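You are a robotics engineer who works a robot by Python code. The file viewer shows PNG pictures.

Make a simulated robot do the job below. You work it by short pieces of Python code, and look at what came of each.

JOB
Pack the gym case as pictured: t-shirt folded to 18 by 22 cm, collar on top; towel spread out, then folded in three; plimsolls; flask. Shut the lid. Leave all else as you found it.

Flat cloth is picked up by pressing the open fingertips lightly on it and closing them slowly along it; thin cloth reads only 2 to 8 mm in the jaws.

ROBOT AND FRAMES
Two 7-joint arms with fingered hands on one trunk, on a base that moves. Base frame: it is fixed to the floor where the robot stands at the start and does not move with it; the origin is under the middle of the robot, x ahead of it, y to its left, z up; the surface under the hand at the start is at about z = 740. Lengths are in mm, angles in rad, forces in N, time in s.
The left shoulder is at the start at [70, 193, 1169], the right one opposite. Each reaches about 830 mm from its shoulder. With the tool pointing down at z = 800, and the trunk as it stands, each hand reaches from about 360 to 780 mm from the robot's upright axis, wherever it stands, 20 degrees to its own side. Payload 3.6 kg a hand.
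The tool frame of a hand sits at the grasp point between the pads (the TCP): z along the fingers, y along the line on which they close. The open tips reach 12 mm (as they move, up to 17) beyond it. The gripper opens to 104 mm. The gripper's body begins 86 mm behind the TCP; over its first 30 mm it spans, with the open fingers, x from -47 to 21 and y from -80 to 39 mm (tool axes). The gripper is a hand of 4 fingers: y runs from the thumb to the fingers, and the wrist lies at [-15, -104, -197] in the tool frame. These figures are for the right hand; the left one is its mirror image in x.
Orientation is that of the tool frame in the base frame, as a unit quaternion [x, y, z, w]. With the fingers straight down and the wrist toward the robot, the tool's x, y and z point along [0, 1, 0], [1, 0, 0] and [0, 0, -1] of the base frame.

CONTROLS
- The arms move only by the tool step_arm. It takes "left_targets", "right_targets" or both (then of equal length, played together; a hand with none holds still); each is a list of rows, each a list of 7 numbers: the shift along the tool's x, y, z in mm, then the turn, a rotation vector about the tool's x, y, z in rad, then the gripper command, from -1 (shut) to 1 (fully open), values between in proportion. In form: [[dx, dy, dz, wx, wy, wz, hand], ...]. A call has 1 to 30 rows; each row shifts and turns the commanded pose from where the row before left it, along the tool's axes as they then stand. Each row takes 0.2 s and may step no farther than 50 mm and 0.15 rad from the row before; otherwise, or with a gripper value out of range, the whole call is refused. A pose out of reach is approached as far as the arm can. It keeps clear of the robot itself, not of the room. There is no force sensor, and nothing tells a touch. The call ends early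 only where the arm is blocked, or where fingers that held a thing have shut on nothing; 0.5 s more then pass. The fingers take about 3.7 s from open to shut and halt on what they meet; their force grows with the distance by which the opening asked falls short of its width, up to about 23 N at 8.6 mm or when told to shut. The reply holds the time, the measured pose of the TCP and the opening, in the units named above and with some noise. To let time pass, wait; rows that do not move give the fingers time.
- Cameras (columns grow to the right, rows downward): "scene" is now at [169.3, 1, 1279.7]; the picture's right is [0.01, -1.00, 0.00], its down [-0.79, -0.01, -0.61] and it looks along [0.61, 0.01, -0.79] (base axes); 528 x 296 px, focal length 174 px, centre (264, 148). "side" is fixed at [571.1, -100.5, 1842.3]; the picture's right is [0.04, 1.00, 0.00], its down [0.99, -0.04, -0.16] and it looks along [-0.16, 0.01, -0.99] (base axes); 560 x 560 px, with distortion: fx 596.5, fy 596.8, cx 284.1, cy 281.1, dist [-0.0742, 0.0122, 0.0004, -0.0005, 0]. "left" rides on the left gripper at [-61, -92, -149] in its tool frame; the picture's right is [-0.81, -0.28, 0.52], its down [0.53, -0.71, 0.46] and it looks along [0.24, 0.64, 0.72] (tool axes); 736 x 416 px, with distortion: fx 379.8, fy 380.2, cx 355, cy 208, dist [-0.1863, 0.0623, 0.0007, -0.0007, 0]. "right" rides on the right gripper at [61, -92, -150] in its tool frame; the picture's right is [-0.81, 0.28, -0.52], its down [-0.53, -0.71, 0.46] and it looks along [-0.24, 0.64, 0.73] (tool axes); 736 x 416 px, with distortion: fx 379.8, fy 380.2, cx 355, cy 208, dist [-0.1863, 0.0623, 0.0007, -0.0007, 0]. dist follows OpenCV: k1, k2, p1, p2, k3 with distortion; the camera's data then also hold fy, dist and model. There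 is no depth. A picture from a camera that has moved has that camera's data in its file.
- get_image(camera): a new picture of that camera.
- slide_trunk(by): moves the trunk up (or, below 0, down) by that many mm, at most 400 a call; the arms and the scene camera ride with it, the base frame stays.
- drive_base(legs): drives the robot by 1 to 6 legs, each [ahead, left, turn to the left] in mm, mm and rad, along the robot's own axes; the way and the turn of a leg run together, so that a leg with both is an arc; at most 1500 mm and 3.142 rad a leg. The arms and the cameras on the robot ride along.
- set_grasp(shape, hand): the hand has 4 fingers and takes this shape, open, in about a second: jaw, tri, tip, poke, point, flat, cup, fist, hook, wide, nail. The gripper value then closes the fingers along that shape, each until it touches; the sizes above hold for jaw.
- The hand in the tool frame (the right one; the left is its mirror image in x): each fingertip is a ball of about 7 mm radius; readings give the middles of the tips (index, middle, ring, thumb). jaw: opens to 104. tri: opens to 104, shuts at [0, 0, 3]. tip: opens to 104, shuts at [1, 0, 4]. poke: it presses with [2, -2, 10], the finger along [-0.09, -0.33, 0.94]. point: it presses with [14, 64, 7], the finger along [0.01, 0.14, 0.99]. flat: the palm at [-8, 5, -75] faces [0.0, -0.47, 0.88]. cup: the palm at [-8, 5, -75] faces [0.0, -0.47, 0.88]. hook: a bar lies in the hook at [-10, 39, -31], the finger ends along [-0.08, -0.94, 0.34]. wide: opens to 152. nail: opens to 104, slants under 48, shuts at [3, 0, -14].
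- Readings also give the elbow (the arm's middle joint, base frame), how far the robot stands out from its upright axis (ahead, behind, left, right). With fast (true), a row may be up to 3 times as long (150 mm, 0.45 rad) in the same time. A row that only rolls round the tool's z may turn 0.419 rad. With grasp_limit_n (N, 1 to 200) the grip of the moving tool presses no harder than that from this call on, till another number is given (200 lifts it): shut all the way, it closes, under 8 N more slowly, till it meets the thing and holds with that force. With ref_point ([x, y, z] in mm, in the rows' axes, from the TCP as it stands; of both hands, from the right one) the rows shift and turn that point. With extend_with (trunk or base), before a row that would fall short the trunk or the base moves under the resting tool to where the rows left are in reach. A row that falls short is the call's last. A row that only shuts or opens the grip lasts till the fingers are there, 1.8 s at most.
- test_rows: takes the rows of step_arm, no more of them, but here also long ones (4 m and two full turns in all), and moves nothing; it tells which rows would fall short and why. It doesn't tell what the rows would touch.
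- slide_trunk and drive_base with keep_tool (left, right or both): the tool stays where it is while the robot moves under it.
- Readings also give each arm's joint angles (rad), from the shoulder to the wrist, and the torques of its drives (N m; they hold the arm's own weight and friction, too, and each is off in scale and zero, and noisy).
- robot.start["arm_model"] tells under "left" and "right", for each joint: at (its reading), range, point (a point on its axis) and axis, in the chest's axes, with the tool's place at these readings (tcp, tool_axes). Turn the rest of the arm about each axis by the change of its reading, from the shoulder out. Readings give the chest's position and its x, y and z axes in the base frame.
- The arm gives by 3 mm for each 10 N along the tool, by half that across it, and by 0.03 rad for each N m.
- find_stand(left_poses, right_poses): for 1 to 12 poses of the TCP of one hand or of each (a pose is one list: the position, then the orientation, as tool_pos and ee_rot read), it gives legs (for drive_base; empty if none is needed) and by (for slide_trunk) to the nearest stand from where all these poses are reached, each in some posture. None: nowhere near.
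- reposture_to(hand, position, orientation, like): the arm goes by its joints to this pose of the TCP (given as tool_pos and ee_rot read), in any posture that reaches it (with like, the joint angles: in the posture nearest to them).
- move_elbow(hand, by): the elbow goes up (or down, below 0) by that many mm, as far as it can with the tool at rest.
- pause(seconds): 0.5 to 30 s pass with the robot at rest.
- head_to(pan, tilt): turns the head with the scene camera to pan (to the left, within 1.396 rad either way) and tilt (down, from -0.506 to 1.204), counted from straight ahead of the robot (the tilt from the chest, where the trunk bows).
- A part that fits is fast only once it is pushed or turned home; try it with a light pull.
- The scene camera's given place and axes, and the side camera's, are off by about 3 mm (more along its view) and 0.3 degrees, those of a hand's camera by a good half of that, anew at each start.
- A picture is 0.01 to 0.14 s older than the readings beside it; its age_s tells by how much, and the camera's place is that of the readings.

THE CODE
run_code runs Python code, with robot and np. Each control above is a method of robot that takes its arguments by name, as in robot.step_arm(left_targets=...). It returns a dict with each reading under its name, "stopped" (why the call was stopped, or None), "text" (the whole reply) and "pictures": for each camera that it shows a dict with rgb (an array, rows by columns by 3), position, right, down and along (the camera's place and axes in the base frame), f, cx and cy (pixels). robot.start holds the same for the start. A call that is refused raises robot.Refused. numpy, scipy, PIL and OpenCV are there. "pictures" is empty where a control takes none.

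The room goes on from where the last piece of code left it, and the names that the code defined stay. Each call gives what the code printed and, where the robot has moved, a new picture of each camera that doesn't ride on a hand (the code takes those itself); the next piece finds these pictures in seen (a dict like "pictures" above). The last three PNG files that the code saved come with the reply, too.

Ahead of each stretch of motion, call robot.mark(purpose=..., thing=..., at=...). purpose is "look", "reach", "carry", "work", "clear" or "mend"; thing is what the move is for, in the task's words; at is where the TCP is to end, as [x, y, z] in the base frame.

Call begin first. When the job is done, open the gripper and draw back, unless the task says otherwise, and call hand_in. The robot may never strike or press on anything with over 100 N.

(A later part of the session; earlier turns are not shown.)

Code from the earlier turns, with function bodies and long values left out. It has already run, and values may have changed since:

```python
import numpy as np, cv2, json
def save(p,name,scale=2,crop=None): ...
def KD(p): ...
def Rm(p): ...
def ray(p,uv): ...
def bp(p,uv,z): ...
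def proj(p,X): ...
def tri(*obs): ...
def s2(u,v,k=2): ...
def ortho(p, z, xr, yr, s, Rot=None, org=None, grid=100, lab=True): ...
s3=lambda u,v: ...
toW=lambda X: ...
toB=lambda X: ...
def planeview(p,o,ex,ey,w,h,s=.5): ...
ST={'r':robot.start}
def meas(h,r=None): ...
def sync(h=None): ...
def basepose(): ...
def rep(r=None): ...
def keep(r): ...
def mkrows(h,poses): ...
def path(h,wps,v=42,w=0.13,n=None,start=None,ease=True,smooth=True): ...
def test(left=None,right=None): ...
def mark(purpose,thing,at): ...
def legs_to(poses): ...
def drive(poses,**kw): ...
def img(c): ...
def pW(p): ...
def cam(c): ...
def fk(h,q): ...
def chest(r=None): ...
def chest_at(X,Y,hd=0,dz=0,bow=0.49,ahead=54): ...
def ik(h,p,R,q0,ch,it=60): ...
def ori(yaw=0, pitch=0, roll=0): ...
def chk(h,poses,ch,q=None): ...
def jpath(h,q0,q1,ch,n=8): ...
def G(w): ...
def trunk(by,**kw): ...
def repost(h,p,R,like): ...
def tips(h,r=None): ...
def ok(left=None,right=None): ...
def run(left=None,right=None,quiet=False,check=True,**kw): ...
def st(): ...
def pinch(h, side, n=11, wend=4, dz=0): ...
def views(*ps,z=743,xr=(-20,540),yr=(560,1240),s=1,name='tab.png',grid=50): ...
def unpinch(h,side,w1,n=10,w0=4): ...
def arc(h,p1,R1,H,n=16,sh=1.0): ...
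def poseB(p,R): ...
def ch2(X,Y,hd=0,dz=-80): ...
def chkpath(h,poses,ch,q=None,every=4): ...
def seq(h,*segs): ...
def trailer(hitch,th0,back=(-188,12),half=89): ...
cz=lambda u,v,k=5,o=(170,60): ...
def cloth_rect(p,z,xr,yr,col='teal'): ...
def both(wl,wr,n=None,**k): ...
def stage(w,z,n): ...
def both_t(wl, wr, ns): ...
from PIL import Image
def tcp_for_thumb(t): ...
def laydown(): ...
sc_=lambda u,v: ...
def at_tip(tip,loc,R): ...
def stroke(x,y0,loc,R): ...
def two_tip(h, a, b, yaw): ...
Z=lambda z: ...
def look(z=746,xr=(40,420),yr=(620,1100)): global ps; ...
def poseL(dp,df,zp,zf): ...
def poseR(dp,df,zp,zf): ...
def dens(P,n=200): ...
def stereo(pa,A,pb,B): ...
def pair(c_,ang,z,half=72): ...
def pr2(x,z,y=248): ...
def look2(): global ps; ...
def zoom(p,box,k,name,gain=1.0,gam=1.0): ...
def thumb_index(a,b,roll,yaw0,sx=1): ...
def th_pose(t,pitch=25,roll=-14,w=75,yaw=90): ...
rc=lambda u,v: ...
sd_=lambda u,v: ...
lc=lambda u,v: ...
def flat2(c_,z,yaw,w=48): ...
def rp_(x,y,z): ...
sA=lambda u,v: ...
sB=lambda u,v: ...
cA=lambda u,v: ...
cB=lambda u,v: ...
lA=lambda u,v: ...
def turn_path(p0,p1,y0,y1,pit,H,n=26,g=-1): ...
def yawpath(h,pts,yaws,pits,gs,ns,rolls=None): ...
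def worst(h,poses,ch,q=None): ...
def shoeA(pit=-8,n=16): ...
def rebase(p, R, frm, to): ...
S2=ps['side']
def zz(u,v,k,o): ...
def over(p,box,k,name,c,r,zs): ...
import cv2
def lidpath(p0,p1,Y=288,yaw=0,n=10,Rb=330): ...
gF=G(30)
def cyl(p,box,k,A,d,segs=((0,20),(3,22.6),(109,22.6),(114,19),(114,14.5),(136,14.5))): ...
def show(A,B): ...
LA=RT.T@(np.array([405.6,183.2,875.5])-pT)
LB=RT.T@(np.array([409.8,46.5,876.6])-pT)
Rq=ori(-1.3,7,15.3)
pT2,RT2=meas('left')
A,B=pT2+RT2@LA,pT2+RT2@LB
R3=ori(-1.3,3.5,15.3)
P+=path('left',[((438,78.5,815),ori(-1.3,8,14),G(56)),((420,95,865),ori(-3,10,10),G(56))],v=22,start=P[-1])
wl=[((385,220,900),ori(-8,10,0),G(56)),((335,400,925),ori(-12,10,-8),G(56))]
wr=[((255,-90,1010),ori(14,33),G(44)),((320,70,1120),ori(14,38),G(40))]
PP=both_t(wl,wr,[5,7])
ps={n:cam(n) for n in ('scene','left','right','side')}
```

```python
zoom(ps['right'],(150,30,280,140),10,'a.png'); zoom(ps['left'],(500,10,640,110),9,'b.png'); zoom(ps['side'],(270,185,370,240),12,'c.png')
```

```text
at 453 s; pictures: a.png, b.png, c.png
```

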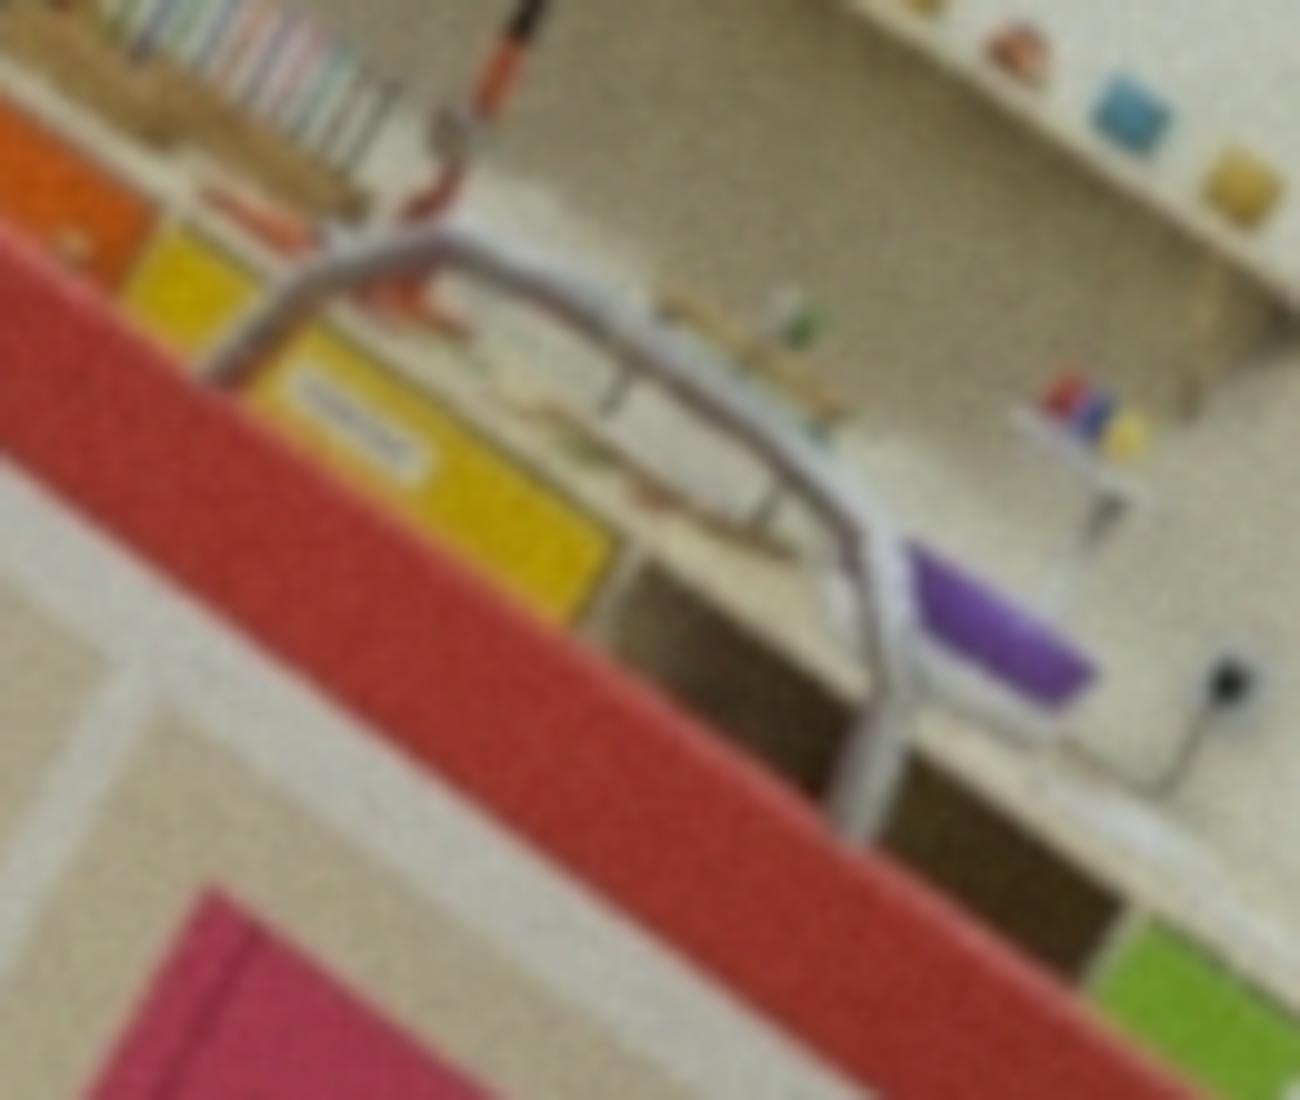

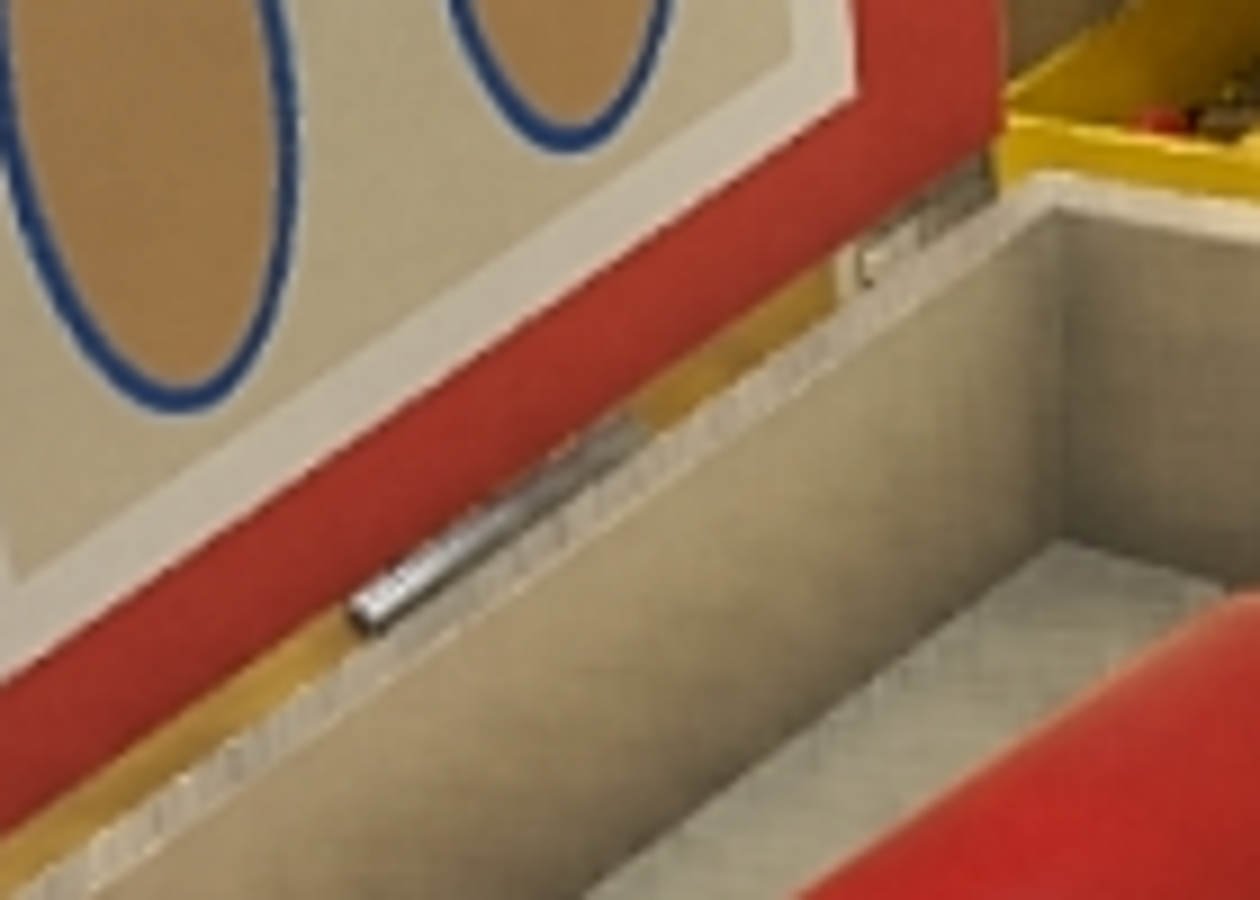

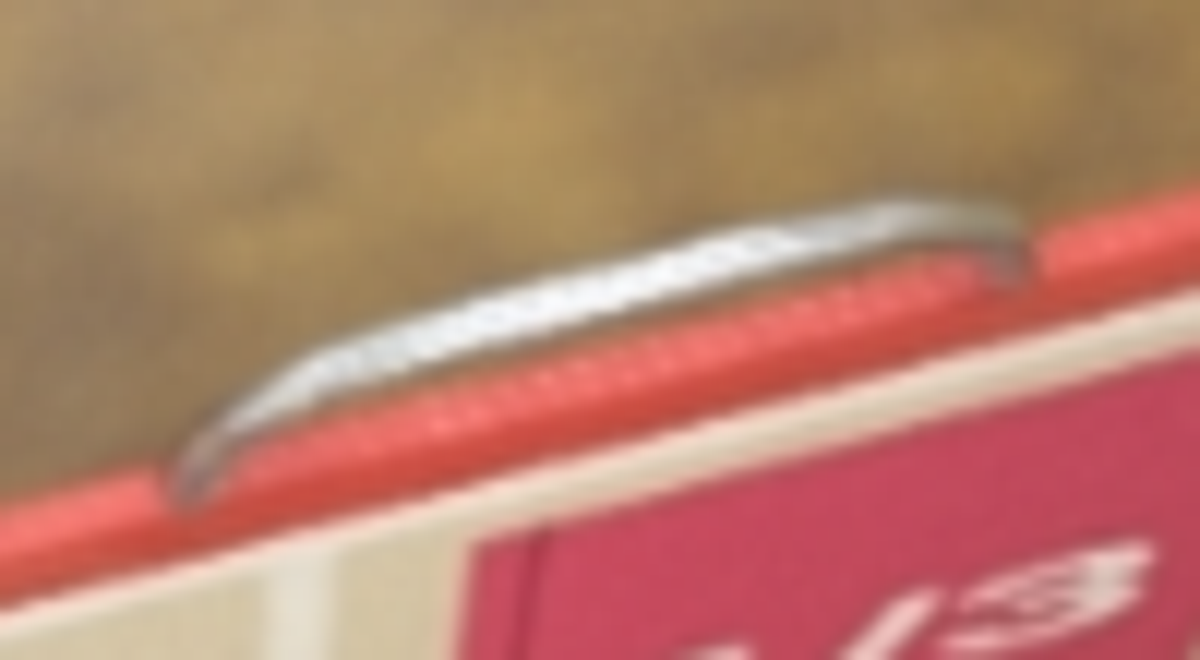

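```python
oR=(150,30); oS=(270,185)
for nm,a,b_ in (('footL',(218,380),(188,495)),('footR',(852,835),(1012,272)),('bendL',(445,238),(315,378)),('bendR',(872,535),(905,217)),('pinkTL',(210,882),(472,543))):
    print(nm,tri((ps['right'],zz(*a,10,oR)),(ps['side'],zz(*b_,12,oS))))
# lid picture corners seen by both wrist cameras
for nm,a,b_ in (('pinkBL',(181,544),(796,267)),('pinkBR',(314,652),(963,150)),('tealBR',(131,474),(700,304)),('tealTL',(71,60),(93,187))):
    print(nm,tri((ps['right'],zz(*a,2,(0,0))),(ps['left'],zz(*b_,2,(0,0)))))
print('hinge L end',tri((ps['right'],zz(376,777,2,(0,0))),(ps['left'],zz(360,613,9,(500,10)))))
def plane(p,X0,slope,yr,zr,s):
    ys=np.arange(yr[1],yr[0],-s); zs_=np.arange(zr[1],zr[0],-s); Yg,Zg=np.meshgrid(ys,zs_)
    pts=np.stack([X0+slope*(Zg-818),Yg,Zg],-1).reshape(-1,3)
    uv=np.array(proj(p,pts)).reshape(len(zs_),len(ys),2).astype(np.float32)
    im=cv2.remap(p['rgb'],uv[...,0],uv[...,1],cv2.INTER_CUBIC).copy()
    for y in range(int(np.ceil(yr[0]/20)*20),yr[1],20): cv2.line(im,(int((yr[1]-y)/s),0),(int((yr[1]-y)/s),9999),(255,255,0),1); cv2.putText(im,str(y),(int((yr[1]-y)/s)+2,14),0,.45,(0,0,0))
    for z in range(int(np.ceil(zr[0]/10)*10),zr[1],10): cv2.line(im,(0,int((zr[1]-z)/s)),(9999,int((zr[1]-z)/s)),(255,255,0),1); cv2.putText(im,str(z),(2,int((zr[1]-z)/s)-2),0,.45,(0,0,0))
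    return im
Image.fromarray(plane(ps['right'],524,0,(210,370),(1080,1180),.15)).save('a.png')
```

```text
footL (array([ 522.1,  335.3, 1121.6]), [array([-1.2, -0.5]), array([ 0.6, -0.8])])
footR (array([ 521.7,  245.7, 1121.3]), [array([-1.5, -0.5]), array([ 0.9, -0.9])])
bendL (array([ 523.7,  321.6, 1147.8]), [array([-1.2, -0.5]), array([ 0.7, -0.8])])
bendR (array([ 523. ,  260.7, 1148.1]), [array([-0.4, -0.1]), array([ 0.2, -0.2])])
pinkTL (array([ 519. ,  303.8, 1077.4]), [array([-1. , -0.3]), array([ 0.5, -0.7])])
pinkBL (array([514.8, 300.7, 863.3]), [array([-0.1,  0. ]), array([-0.1, -0.1])])
pinkBR (array([514.1, 194.7, 864.3]), [array([-0. , -0.1]), array([0., 0.])])
tealBR (array([513.7, 350.5, 879. ]), [array([-0.4,  0.6]), array([-0.7, -0.7])])
tealTL (array([ 518.2,  510.2, 1064.5]), [array([0.1, 1.1]), array([-2. , -0.8])])
hinge L end (array([512.8, 123.1, 817.8]), [array([-0.1,  0. ]), array([-0.1, -0.1])])
at 453 s; pictures: a.png
```

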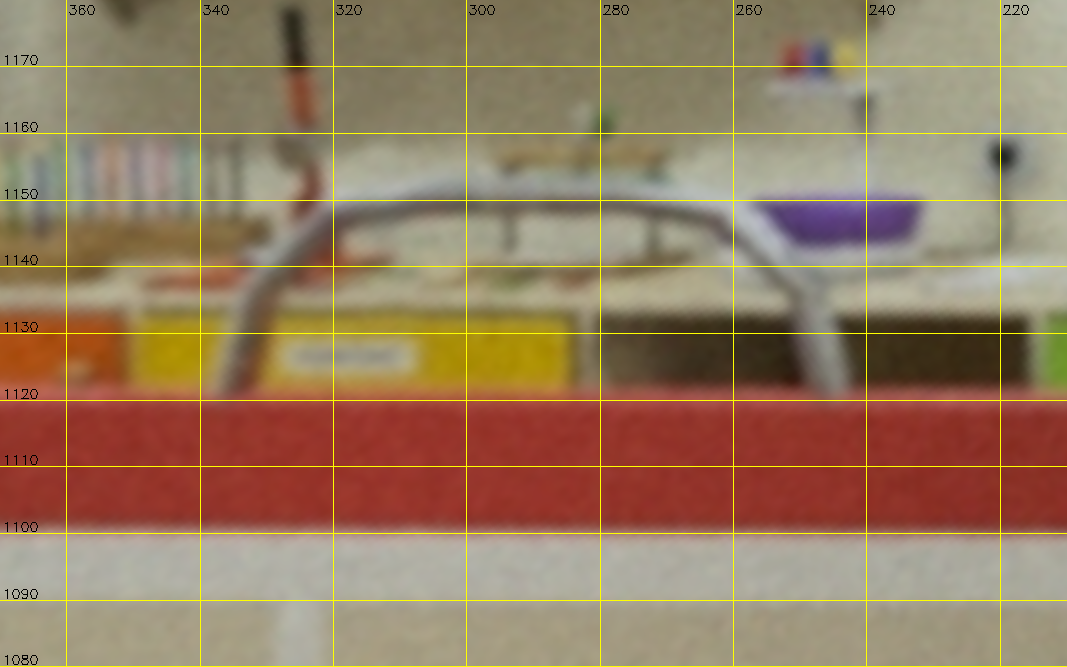

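```python
HX,HZ=512.8,817.8
def bar(th):
    t=np.radians(th); return np.array((HX-333.3*np.cos(t)+3.5*np.sin(t),300.,HZ+333.3*np.sin(t)+3.5*np.cos(t)))
def lidpose(th,depth=12,g=-1,yaw=None):
    u=np.clip(1-th/91.2,0,1); R=ori(yaw if yaw is not None else 10+4*np.sin(np.pi*u)-2*u,40+4*u)
    return (bar(th)+depth*R[:,2],R,g)
print(bar(91.2),bar(0))
arcP=[lidpose(t) for t in np.linspace(91.2,0,16)]
pre=lidpose(91.2,-40,G(24))
q=chkpath('right',[pre]+arcP,chest(),q=ST['r']['right_joint angles'],every=2)
wl=[((290,560,915),ori(-10,14,-8),G(60)),((235,720,895),ori(-5,20,-8),G(66))]
wr=[((420,200,1185),ori(12,39),G(32)),pre]
PP=both_t(wl,wr,[6,6])
chkpath('left',PP['left'],chest(),q=ST['r']['left_joint angles'],every=4)
print(ok(left=PP['left'],right=PP['right']+arcP))
```

```text
[ 523.3  300.  1151. ] [179.5 300.  821.3]
   r 0 [ 498.  296. 1182.] err 0 mg 0.20 j2 [2.2, -0.2, -1.28, 1.1, 0.48, -0.98, 1.04] elb [ 127.   25. 1185.] wr [ 297.  245. 1266.]
   r 2 [ 496.  301. 1141.] err 0 mg 0.21 j2 [2.12, -0.19, -1.32, 1.16, 0.38, -0.97, 1.11] elb [ 129.   20. 1160.] wr [ 295.  248. 1224.]
   r 4 [ 426.  302. 1128.] err 0 mg 0.34 j2 [2.05, -0.07, -1.32, 1.56, 0.3, -1.19, 1.2] elb [ 126.  -19. 1138.] wr [ 226.  244. 1209.]
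   r 6 [ 361.  302. 1101.] err 0 mg 0.40 j2 [1.97, -0.0, -1.35, 1.85, 0.21, -1.37, 1.27] elb [ 121.  -38. 1113.] wr [ 161.  241. 1181.]
   r 8 [ 303.  302. 1061.] err 0 mg 0.42 j2 [1.84, 0.02, -1.41, 2.07, 0.06, -1.54, 1.31] elb [ 113.  -41. 1071.] wr [ 102.  240. 1139.]
   r 10 [ 255.  302. 1010.] err 0 mg 0.31 j4 [1.53, 0.01, -1.44, 2.2, -0.23, -1.62, 1.17] elb [ 79. -28. 982.] wr [  53.  241. 1085.]
   r 12 [219. 302. 949.] err 0 mg 0.29 j4 [1.03, 0.02, -1.39, 2.22, -0.61, -1.43, 0.9] elb [-27.   0. 874.] wr [  15.  245. 1023.]
   r 14 [196. 301. 883.] err 0 mg 0.38 j4 [0.7, 0.08, -1.34, 2.13, -0.88, -1.16, 0.91] elb [-123.   11.  837.] wr [-10. 250. 954.]
   r 16 [188. 301. 813.] err 0 mg 0.51 j2 [0.55, 0.11, -1.3, 1.95, -1.11, -0.97, 1.11] elb [-172.   15.  831.] wr [-20. 257. 882.]
right worst margin (np.float64(0.11282612566657174), 1, np.int64(2)) max err 0
   l 0 [328. 427. 924.] err 0 mg 0.19 j4 [1.25, 1.76, -1.01, 2.32, 0.77, -0.64, 1.19] elb [  10.  695. 1181.] wr [ 201.  496. 1094.]
   l 4 [298. 533. 917.] err 0 mg 0.28 j4 [1.3, 2.07, -1.31, 2.23, 0.68, -0.18, 1.19] elb [ -63.  693. 1238.] wr [ 162.  601. 1081.]
   l 8 [264. 640. 906.] err 0 mg 0.37 j2 [1.36, 2.2, -1.59, 2.02, 0.69, 0.19, 1.06] elb [-105.  688. 1250.] wr [ 114.  702. 1061.]
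   l 11 [235. 720. 895.] err 0 mg 0.38 j2 [1.27, 2.19, -1.73, 1.79, 0.86, 0.52, 0.91] elb [ -96.  686. 1256.] wr [  75.  776. 1041.]
left worst margin (np.float64(0.19410605720859397), 0, np.int64(4)) max err 0
True
at 453 s; pictures: scene, side
```

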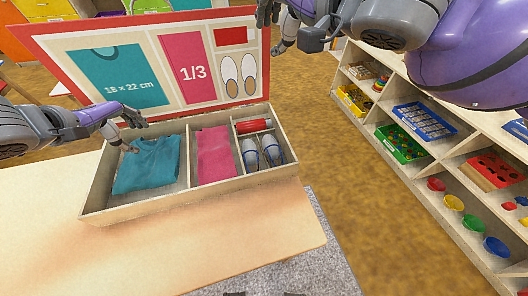

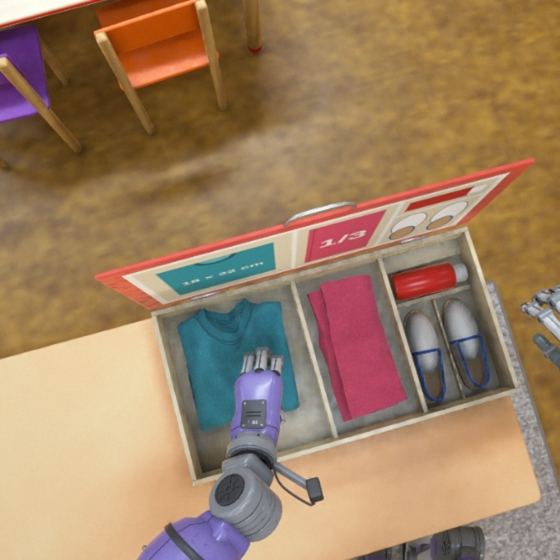

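```python
wl=[((295,560,915),ori(-8,10,-22),G(60)),((245,720,895),ori(0,12,-38),G(66))]
PP=both_t(wl,wr,[6,6])
chkpath('left',PP['left'],chest(),q=ST['r']['left_joint angles'],every=6)
r=run(**PP); st()
ps={n:cam(n) for n in ('scene','left','right','side')}; PH2=dict(ps)
im=cv2.resize(ps['right']['rgb'],None,fx=2,fy=2,interpolation=cv2.INTER_CUBIC).copy()
for y,z in ((245.7,1121.3),(260.7,1148),(280,1151),(300,1151),(321.6,1148),(335.3,1121.6)):
    u=np.array(proj(ps['right'],np.array([523.3 if z>1130 else 522.7,y,z]))).ravel(); cv2.circle(im,(int((u[0]+.5)*2),int((u[1]+.5)*2)),3,(0,255,0),-1)
Image.fromarray(im).save('a.png')
Image.fromarray(ortho(ps['side'],758,(190,530),(-20,600),.45,grid=20)).save('b.png')
save(ps['left'],'c.png',1.5)
```

```text
l 0 [329. 427. 924.] err 0 mg 0.22 j4 [1.25, 1.77, -1.01, 2.3, 0.83, -0.6, 1.16] elb [   8.  695. 1182.] wr [ 205.  503. 1094.]
   l 6 [287. 587. 913.] err 0 mg 0.41 j2 [0.72, 2.16, -1.18, 1.92, 0.93, 0.52, 1.25] elb [  -7.  663. 1293.] wr [ 165.  698. 1064.]
   l 11 [245. 720. 895.] err 0 mg 0.63 j2 [0.65, 1.94, -1.5, 1.32, 0.91, 1.17, 1.48] elb [  10.  685. 1229.] wr [ 112.  853. 1016.]
left worst margin (np.float64(0.21751412699163053), 0, np.int64(4)) max err 0
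t 456.0 stopped: None
left [244.1 719.9 895.7] cmd-meas [ 0.9  0.1 -0.7] rot err 0.004 w 65.9 elbow [  22.5  680.6 1231. ]
right [ 498.4  294.7 1181.8] cmd-meas [-0.4  0.8 -0.2] rot err 0.003 w 23.8 elbow [ 123.    19.8 1208. ]
left tips [[-5.1, 39.8, 4.2], [11.4, 40.4, 4.6], [27.1, 40.1, 0.2], [-0.9, -41.2, 2.1]] 
  W [[283.0, 713.2, 903.9], [285.9, 725.9, 893.7], [286.9, 741.0, 887.6], [204.0, 718.0, 886.0]] tau [1.74, 14.08, 2.65, -3.13, 0.15, 0.44, -0.07]
right tips [[5.4, 17.7, 4.1], [-10.6, 18.5, 4.0], [-26.5, 20.2, 0.3], [-0.3, -18.7, 3.4]] 
  W [[513.4, 302.9, 1190.0], [516.7, 287.2, 1190.6], [518.4, 271.4, 1194.6], [486.5, 292.2, 1167.2]] tau [17.37, 2.23, 5.05, -0.84, -0.61, 0.45, 0.11]
at 456 s; pictures: scene, side, a.png, b.png, c.png
```

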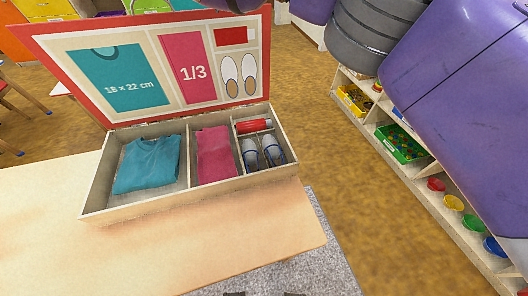

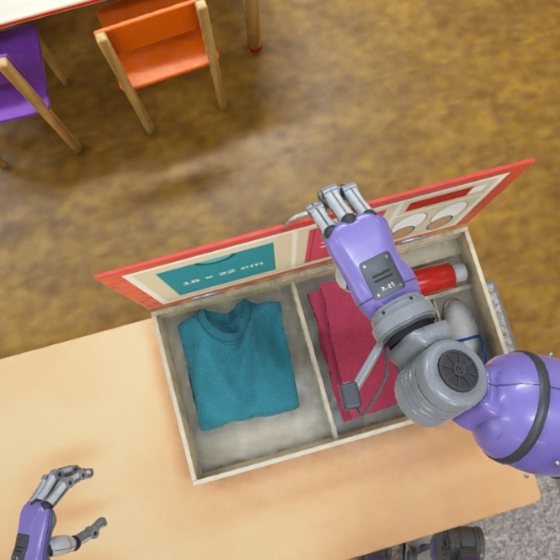

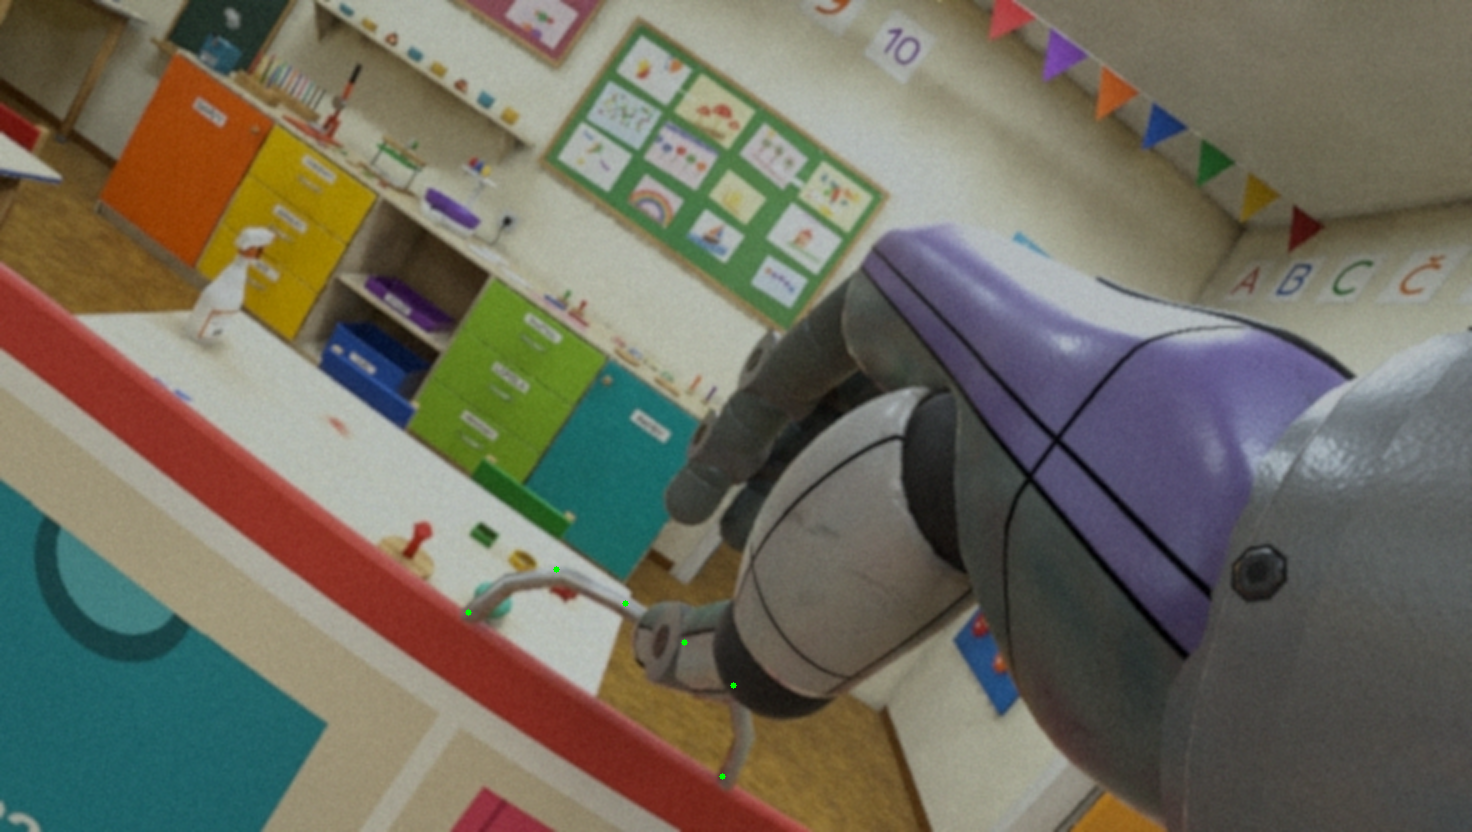

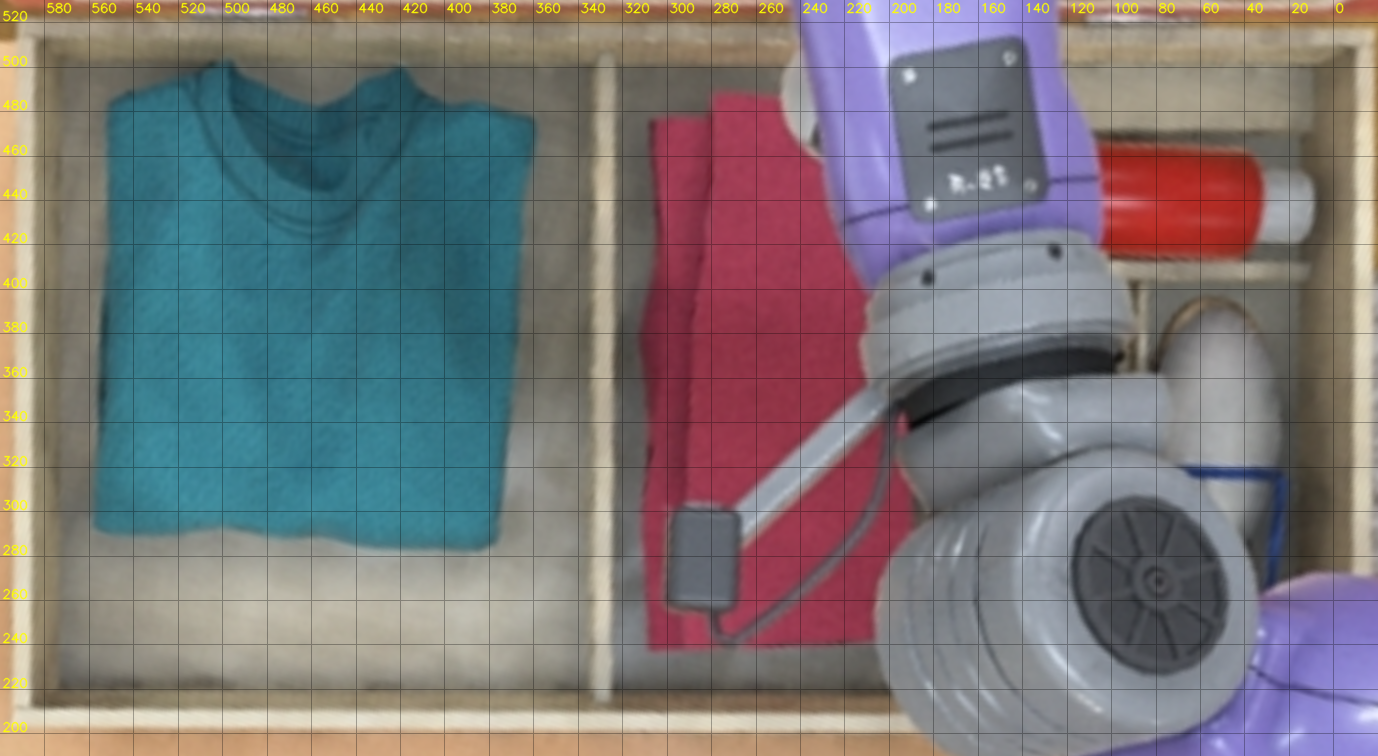

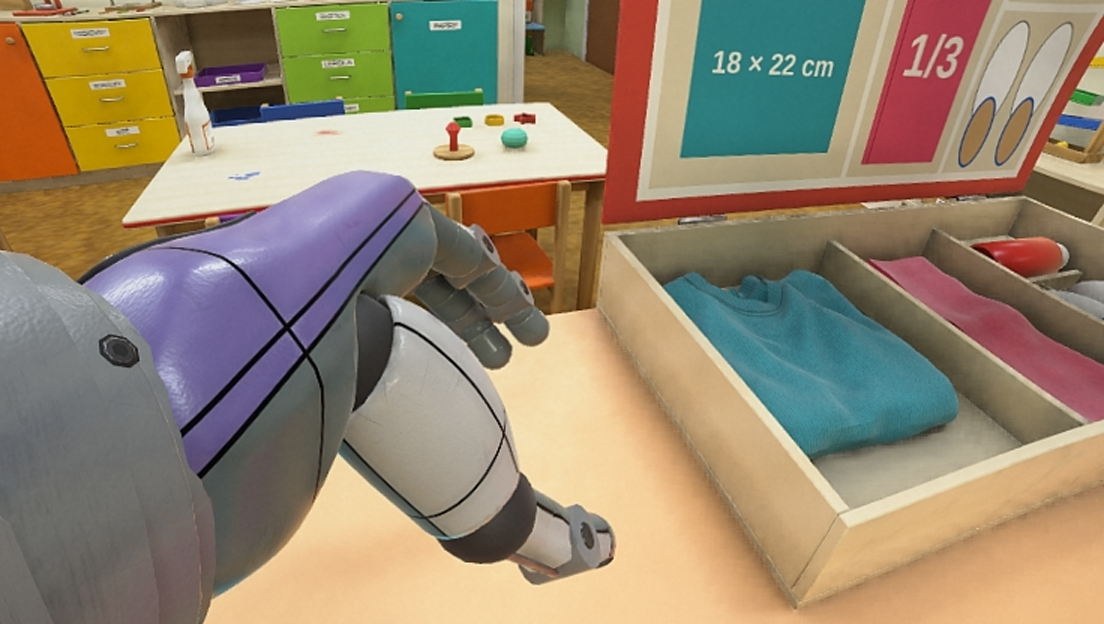

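```python
p,R,_=lidpose(91.2,9); p=p+[-1,0.5,0]
P=path('right',[(p,R,G(21))],n=5)+[(p,R,-1)]
r=run(right=P); st()
ps={n:cam(n) for n in ('scene','left','right','side')}
zoom(ps['right'],(180,170,460,400),5,'a.png'); zoom(ps['side'],(270,165,390,260),9,'b.png')
```

```text
t 459.5 stopped: None
left [245.1 719.2 895.6] cmd-meas [-0.1  0.8 -0.6] rot err 0.003 w 65.9 elbow [  22.5  680.6 1232. ]
right [ 529.1  300.4 1142.7] cmd-meas [-1.2  1.1  1.4] rot err 0.003 w 0.0 elbow [ 125.2   46.  1189. ]
left tips [[-5.1, 39.8, 4.2], [11.4, 40.4, 4.6], [27.1, 40.1, 0.2], [-0.9, -41.2, 2.1]] 
  W [[284.0, 712.5, 903.7], [286.8, 725.2, 893.7], [287.8, 740.3, 887.6], [205.0, 717.2, 885.9]] tau [1.35, 14.44, 2.01, -2.66, 0.23, 0.54, -0.04]
right tips [[6.5, 3.4, 3.5], [-10.8, 1.7, 2.3], [-27.5, 0.4, 0.3], [0.2, -3.2, 2.2]] 
  W [[532.8, 307.6, 1142.2], [533.7, 290.2, 1142.0], [534.4, 273.4, 1142.8], [528.1, 300.4, 1139.0]] tau [22.57, 1.9, 7.53, -0.9, -1.88, 1.54, 0.24]
at 459 s; pictures: scene, side, a.png, b.png
```

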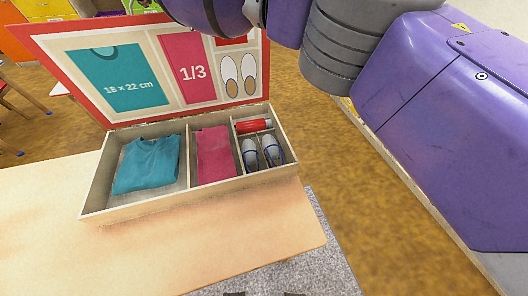

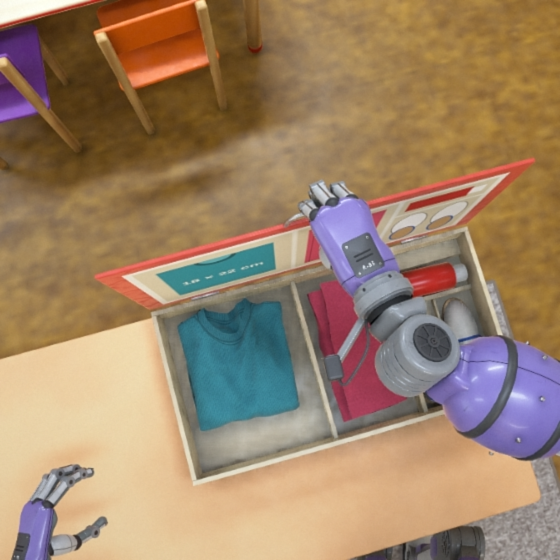

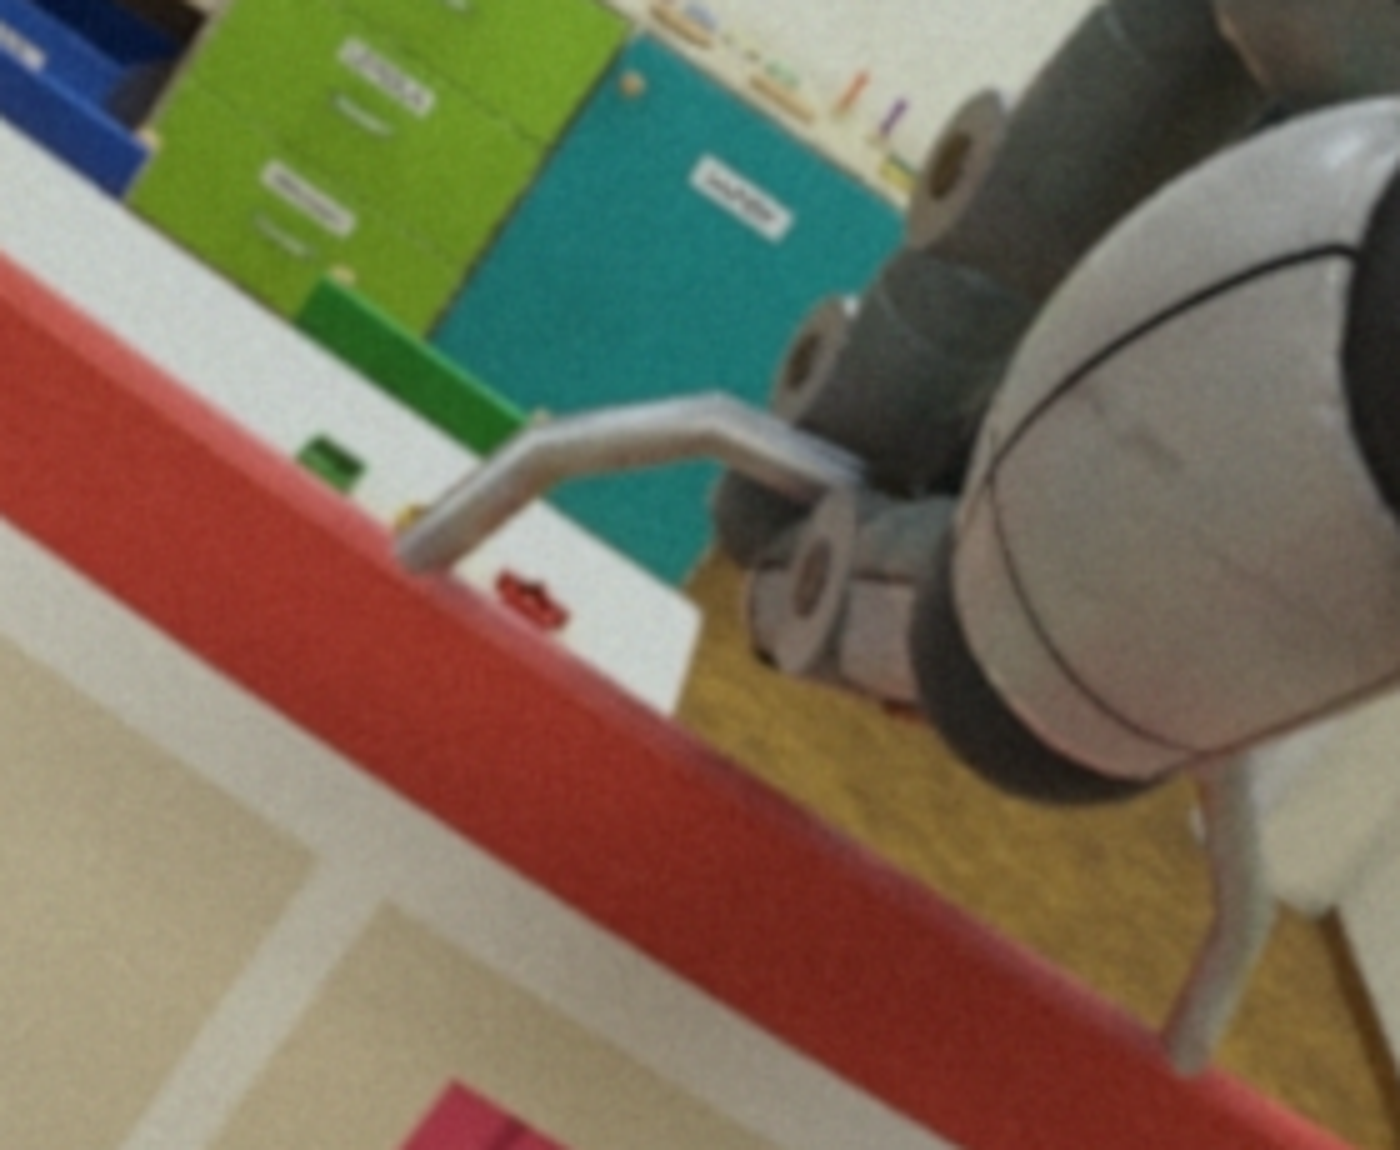

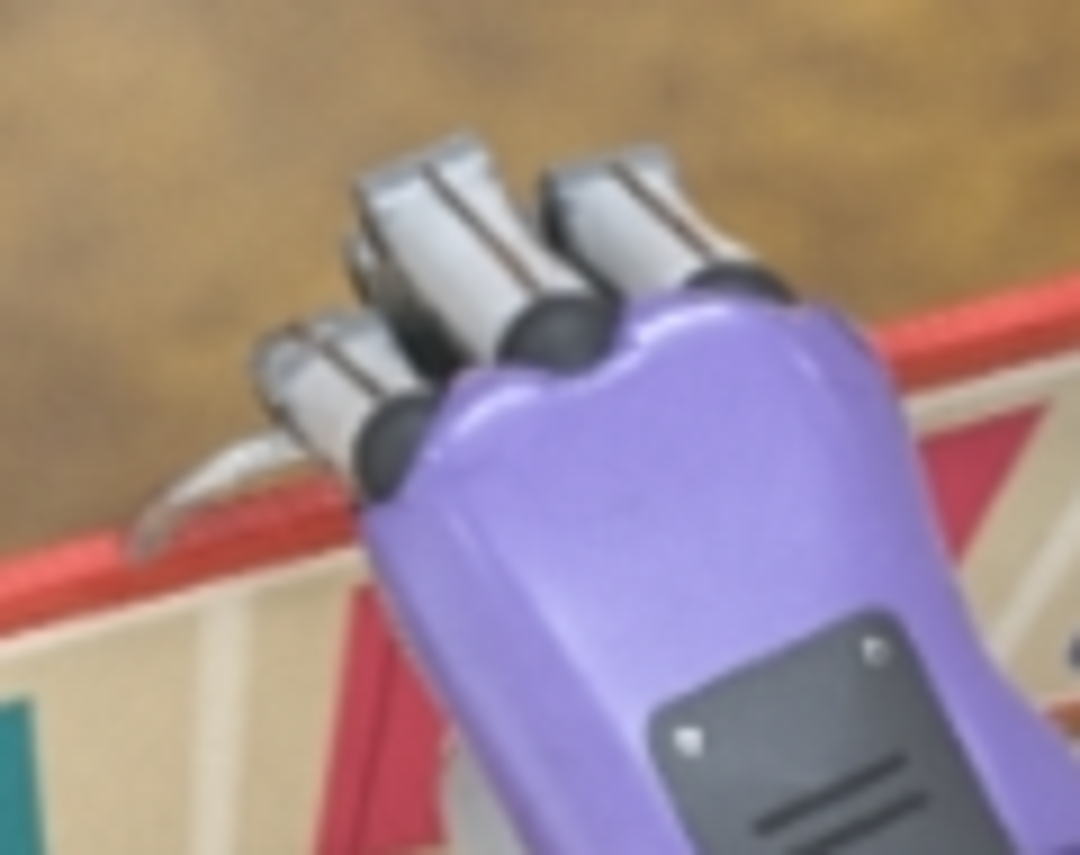

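```python
mark('work','lid',lidpose(0,14)[0])
ths=[90.5,89,86.5,83,79,75,71,67,63,59,55,51.5,49.5]
dps=[12,14]+[14.5]*11
P=[lidpose(t,d) for t,d in zip(ths,dps)]
r=run(right=P); st()
ps={n:cam(n) for n in ('scene','left','right','side')}
zoom(ps['right'],(180,170,460,400),5,'a.png'); save(ps['left'],'b.png',1.5)
```

```text
t 462.4 stopped: None
left [245.  719.4 895.6] cmd-meas [-0.   0.6 -0.6] rot err 0.003 w 65.9 elbow [  22.5  680.6 1232. ]
right [ 309.1  301.9 1063.6] cmd-meas [-0.7  0.3 -0.9] rot err 0.009 w 0.0 elbow [ 120.   -48.4 1153. ]
left tips [[-5.1, 39.8, 4.2], [11.4, 40.4, 4.6], [27.1, 40.1, 0.2], [-0.9, -41.2, 2.1]] 
  W [[283.9, 712.7, 903.7], [286.7, 725.5, 893.7], [287.8, 740.6, 887.6], [204.9, 717.5, 885.9]] tau [2.23, 13.66, 2.71, -3.06, 0.16, 0.5, 0.0]
right tips [[6.5, 3.4, 3.5], [-10.6, 3.3, 2.5], [-27.5, 0.4, 0.3], [-0.8, -0.5, 0.6]] 
  W [[312.4, 309.3, 1063.3], [315.5, 292.5, 1063.9], [315.7, 275.2, 1063.5], [309.3, 301.1, 1062.8]] tau [14.77, -0.21, 7.81, 0.11, -1.64, 0.07, -0.01]
at 462 s; pictures: scene, side, a.png, b.png
```

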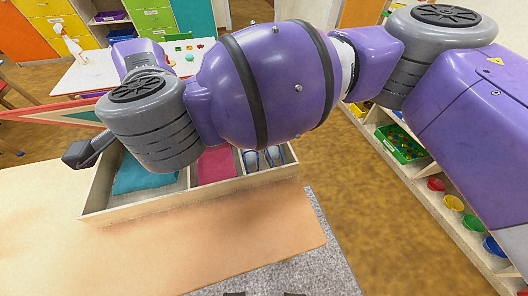

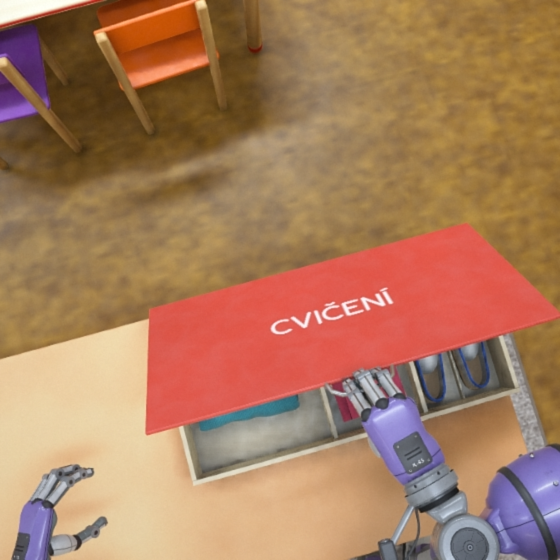

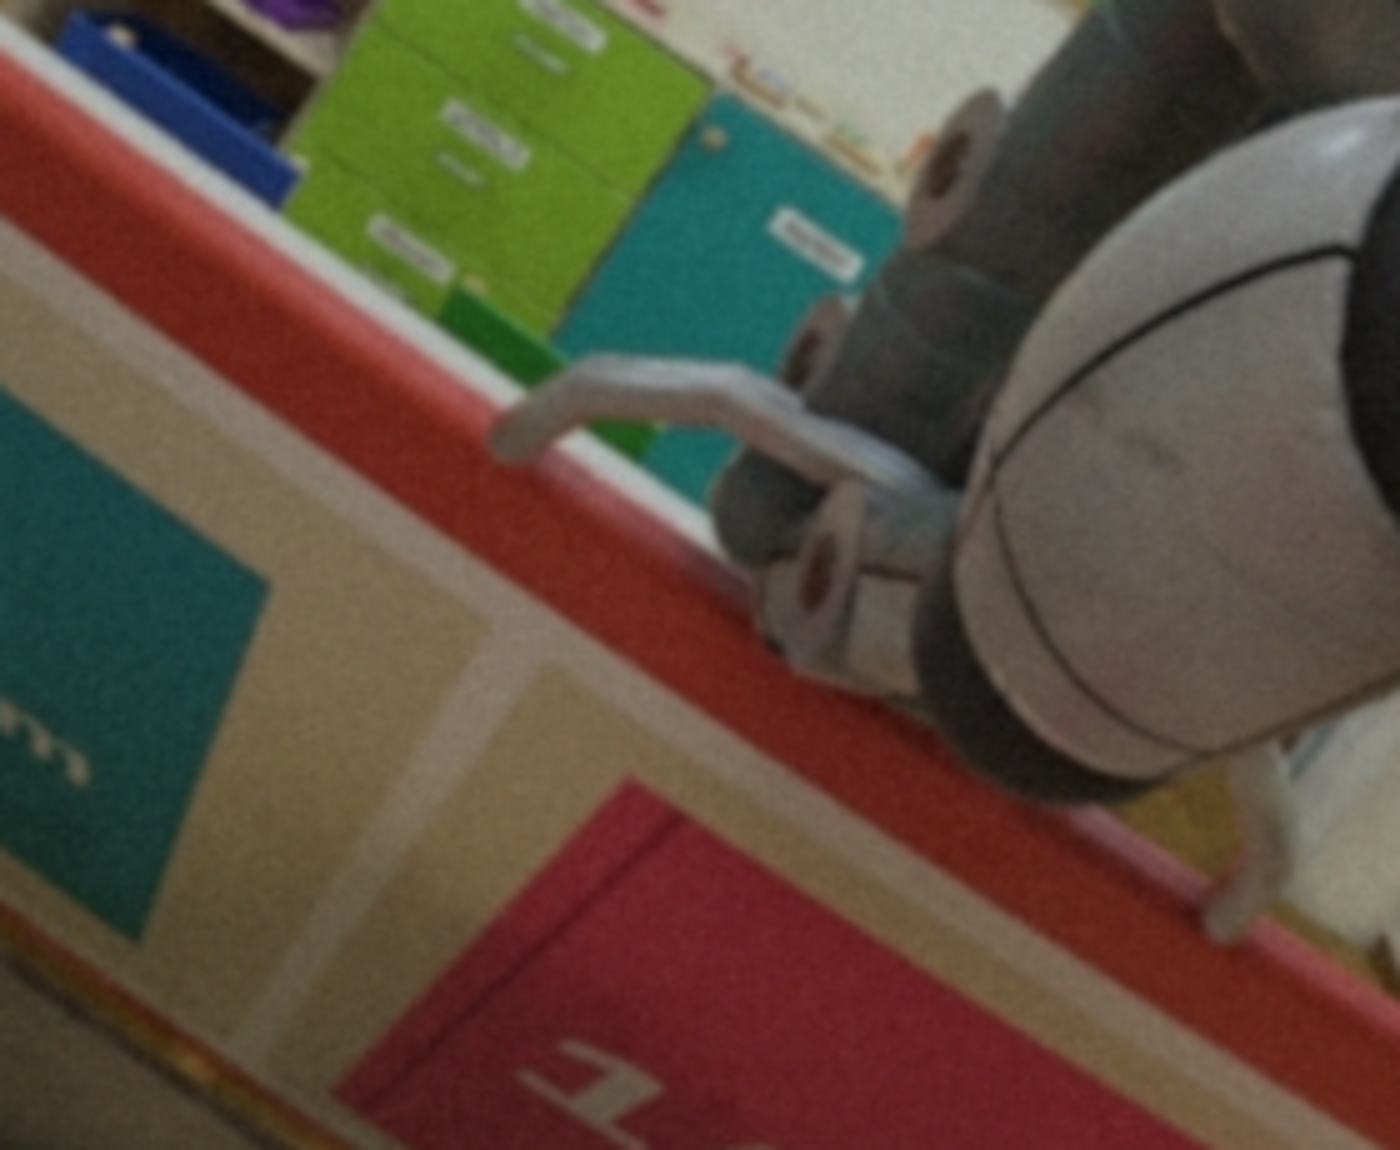

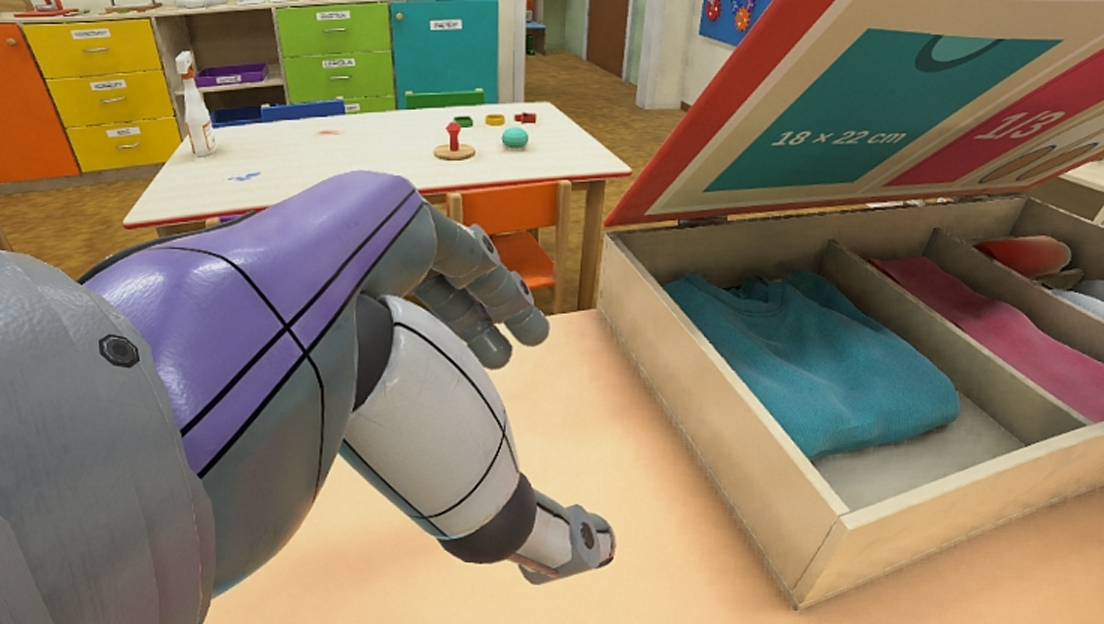

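```python
ths=[47.5,44,40,36,32,28,24,20,16,12.5,9.5,7,5,3.5,2.5]
P=[lidpose(t,14.5) for t in ths]
print(ok(right=P+[lidpose(-1,14)]))
r=run(right=P); st()
ps={n:cam(n) for n in ('scene','left','right','side')}
zoom(ps['right'],(100,100,460,400),4,'a.png'); save(ps['left'],'b.png',2)
```

```text
True
t 465.9 stopped: None
left [244.7 719.5 895.6] cmd-meas [ 0.3  0.5 -0.6] rot err 0.003 w 65.9 elbow [  22.5  680.6 1232. ]
right [190.4 301.5 827.2] cmd-meas [-0.5 -0.  -1.8] rot err 0.004 w 0.0 elbow [ 19.2 -31.4 912. ]
left tips [[-5.1, 39.8, 4.2], [11.4, 40.4, 4.6], [27.1, 40.1, 0.2], [-0.9, -41.2, 2.1]] 
  W [[283.7, 712.8, 903.7], [286.5, 725.5, 893.7], [287.5, 740.6, 887.6], [204.7, 717.5, 885.9]] tau [1.36, 13.87, 2.37, -3.36, 0.22, 0.57, -0.02]
right tips [[6.5, 3.4, 3.5], [-10.6, 3.3, 2.5], [-27.5, 0.4, 0.3], [-0.8, -0.5, 0.6]] 
  W [[194.3, 308.6, 827.1], [196.1, 291.6, 827.6], [194.9, 274.3, 827.2], [190.6, 300.7, 826.4]] tau [7.24, -4.66, 4.11, 5.31, -1.09, 0.14, -0.01]
at 466 s; pictures: scene, side, a.png, b.png
```

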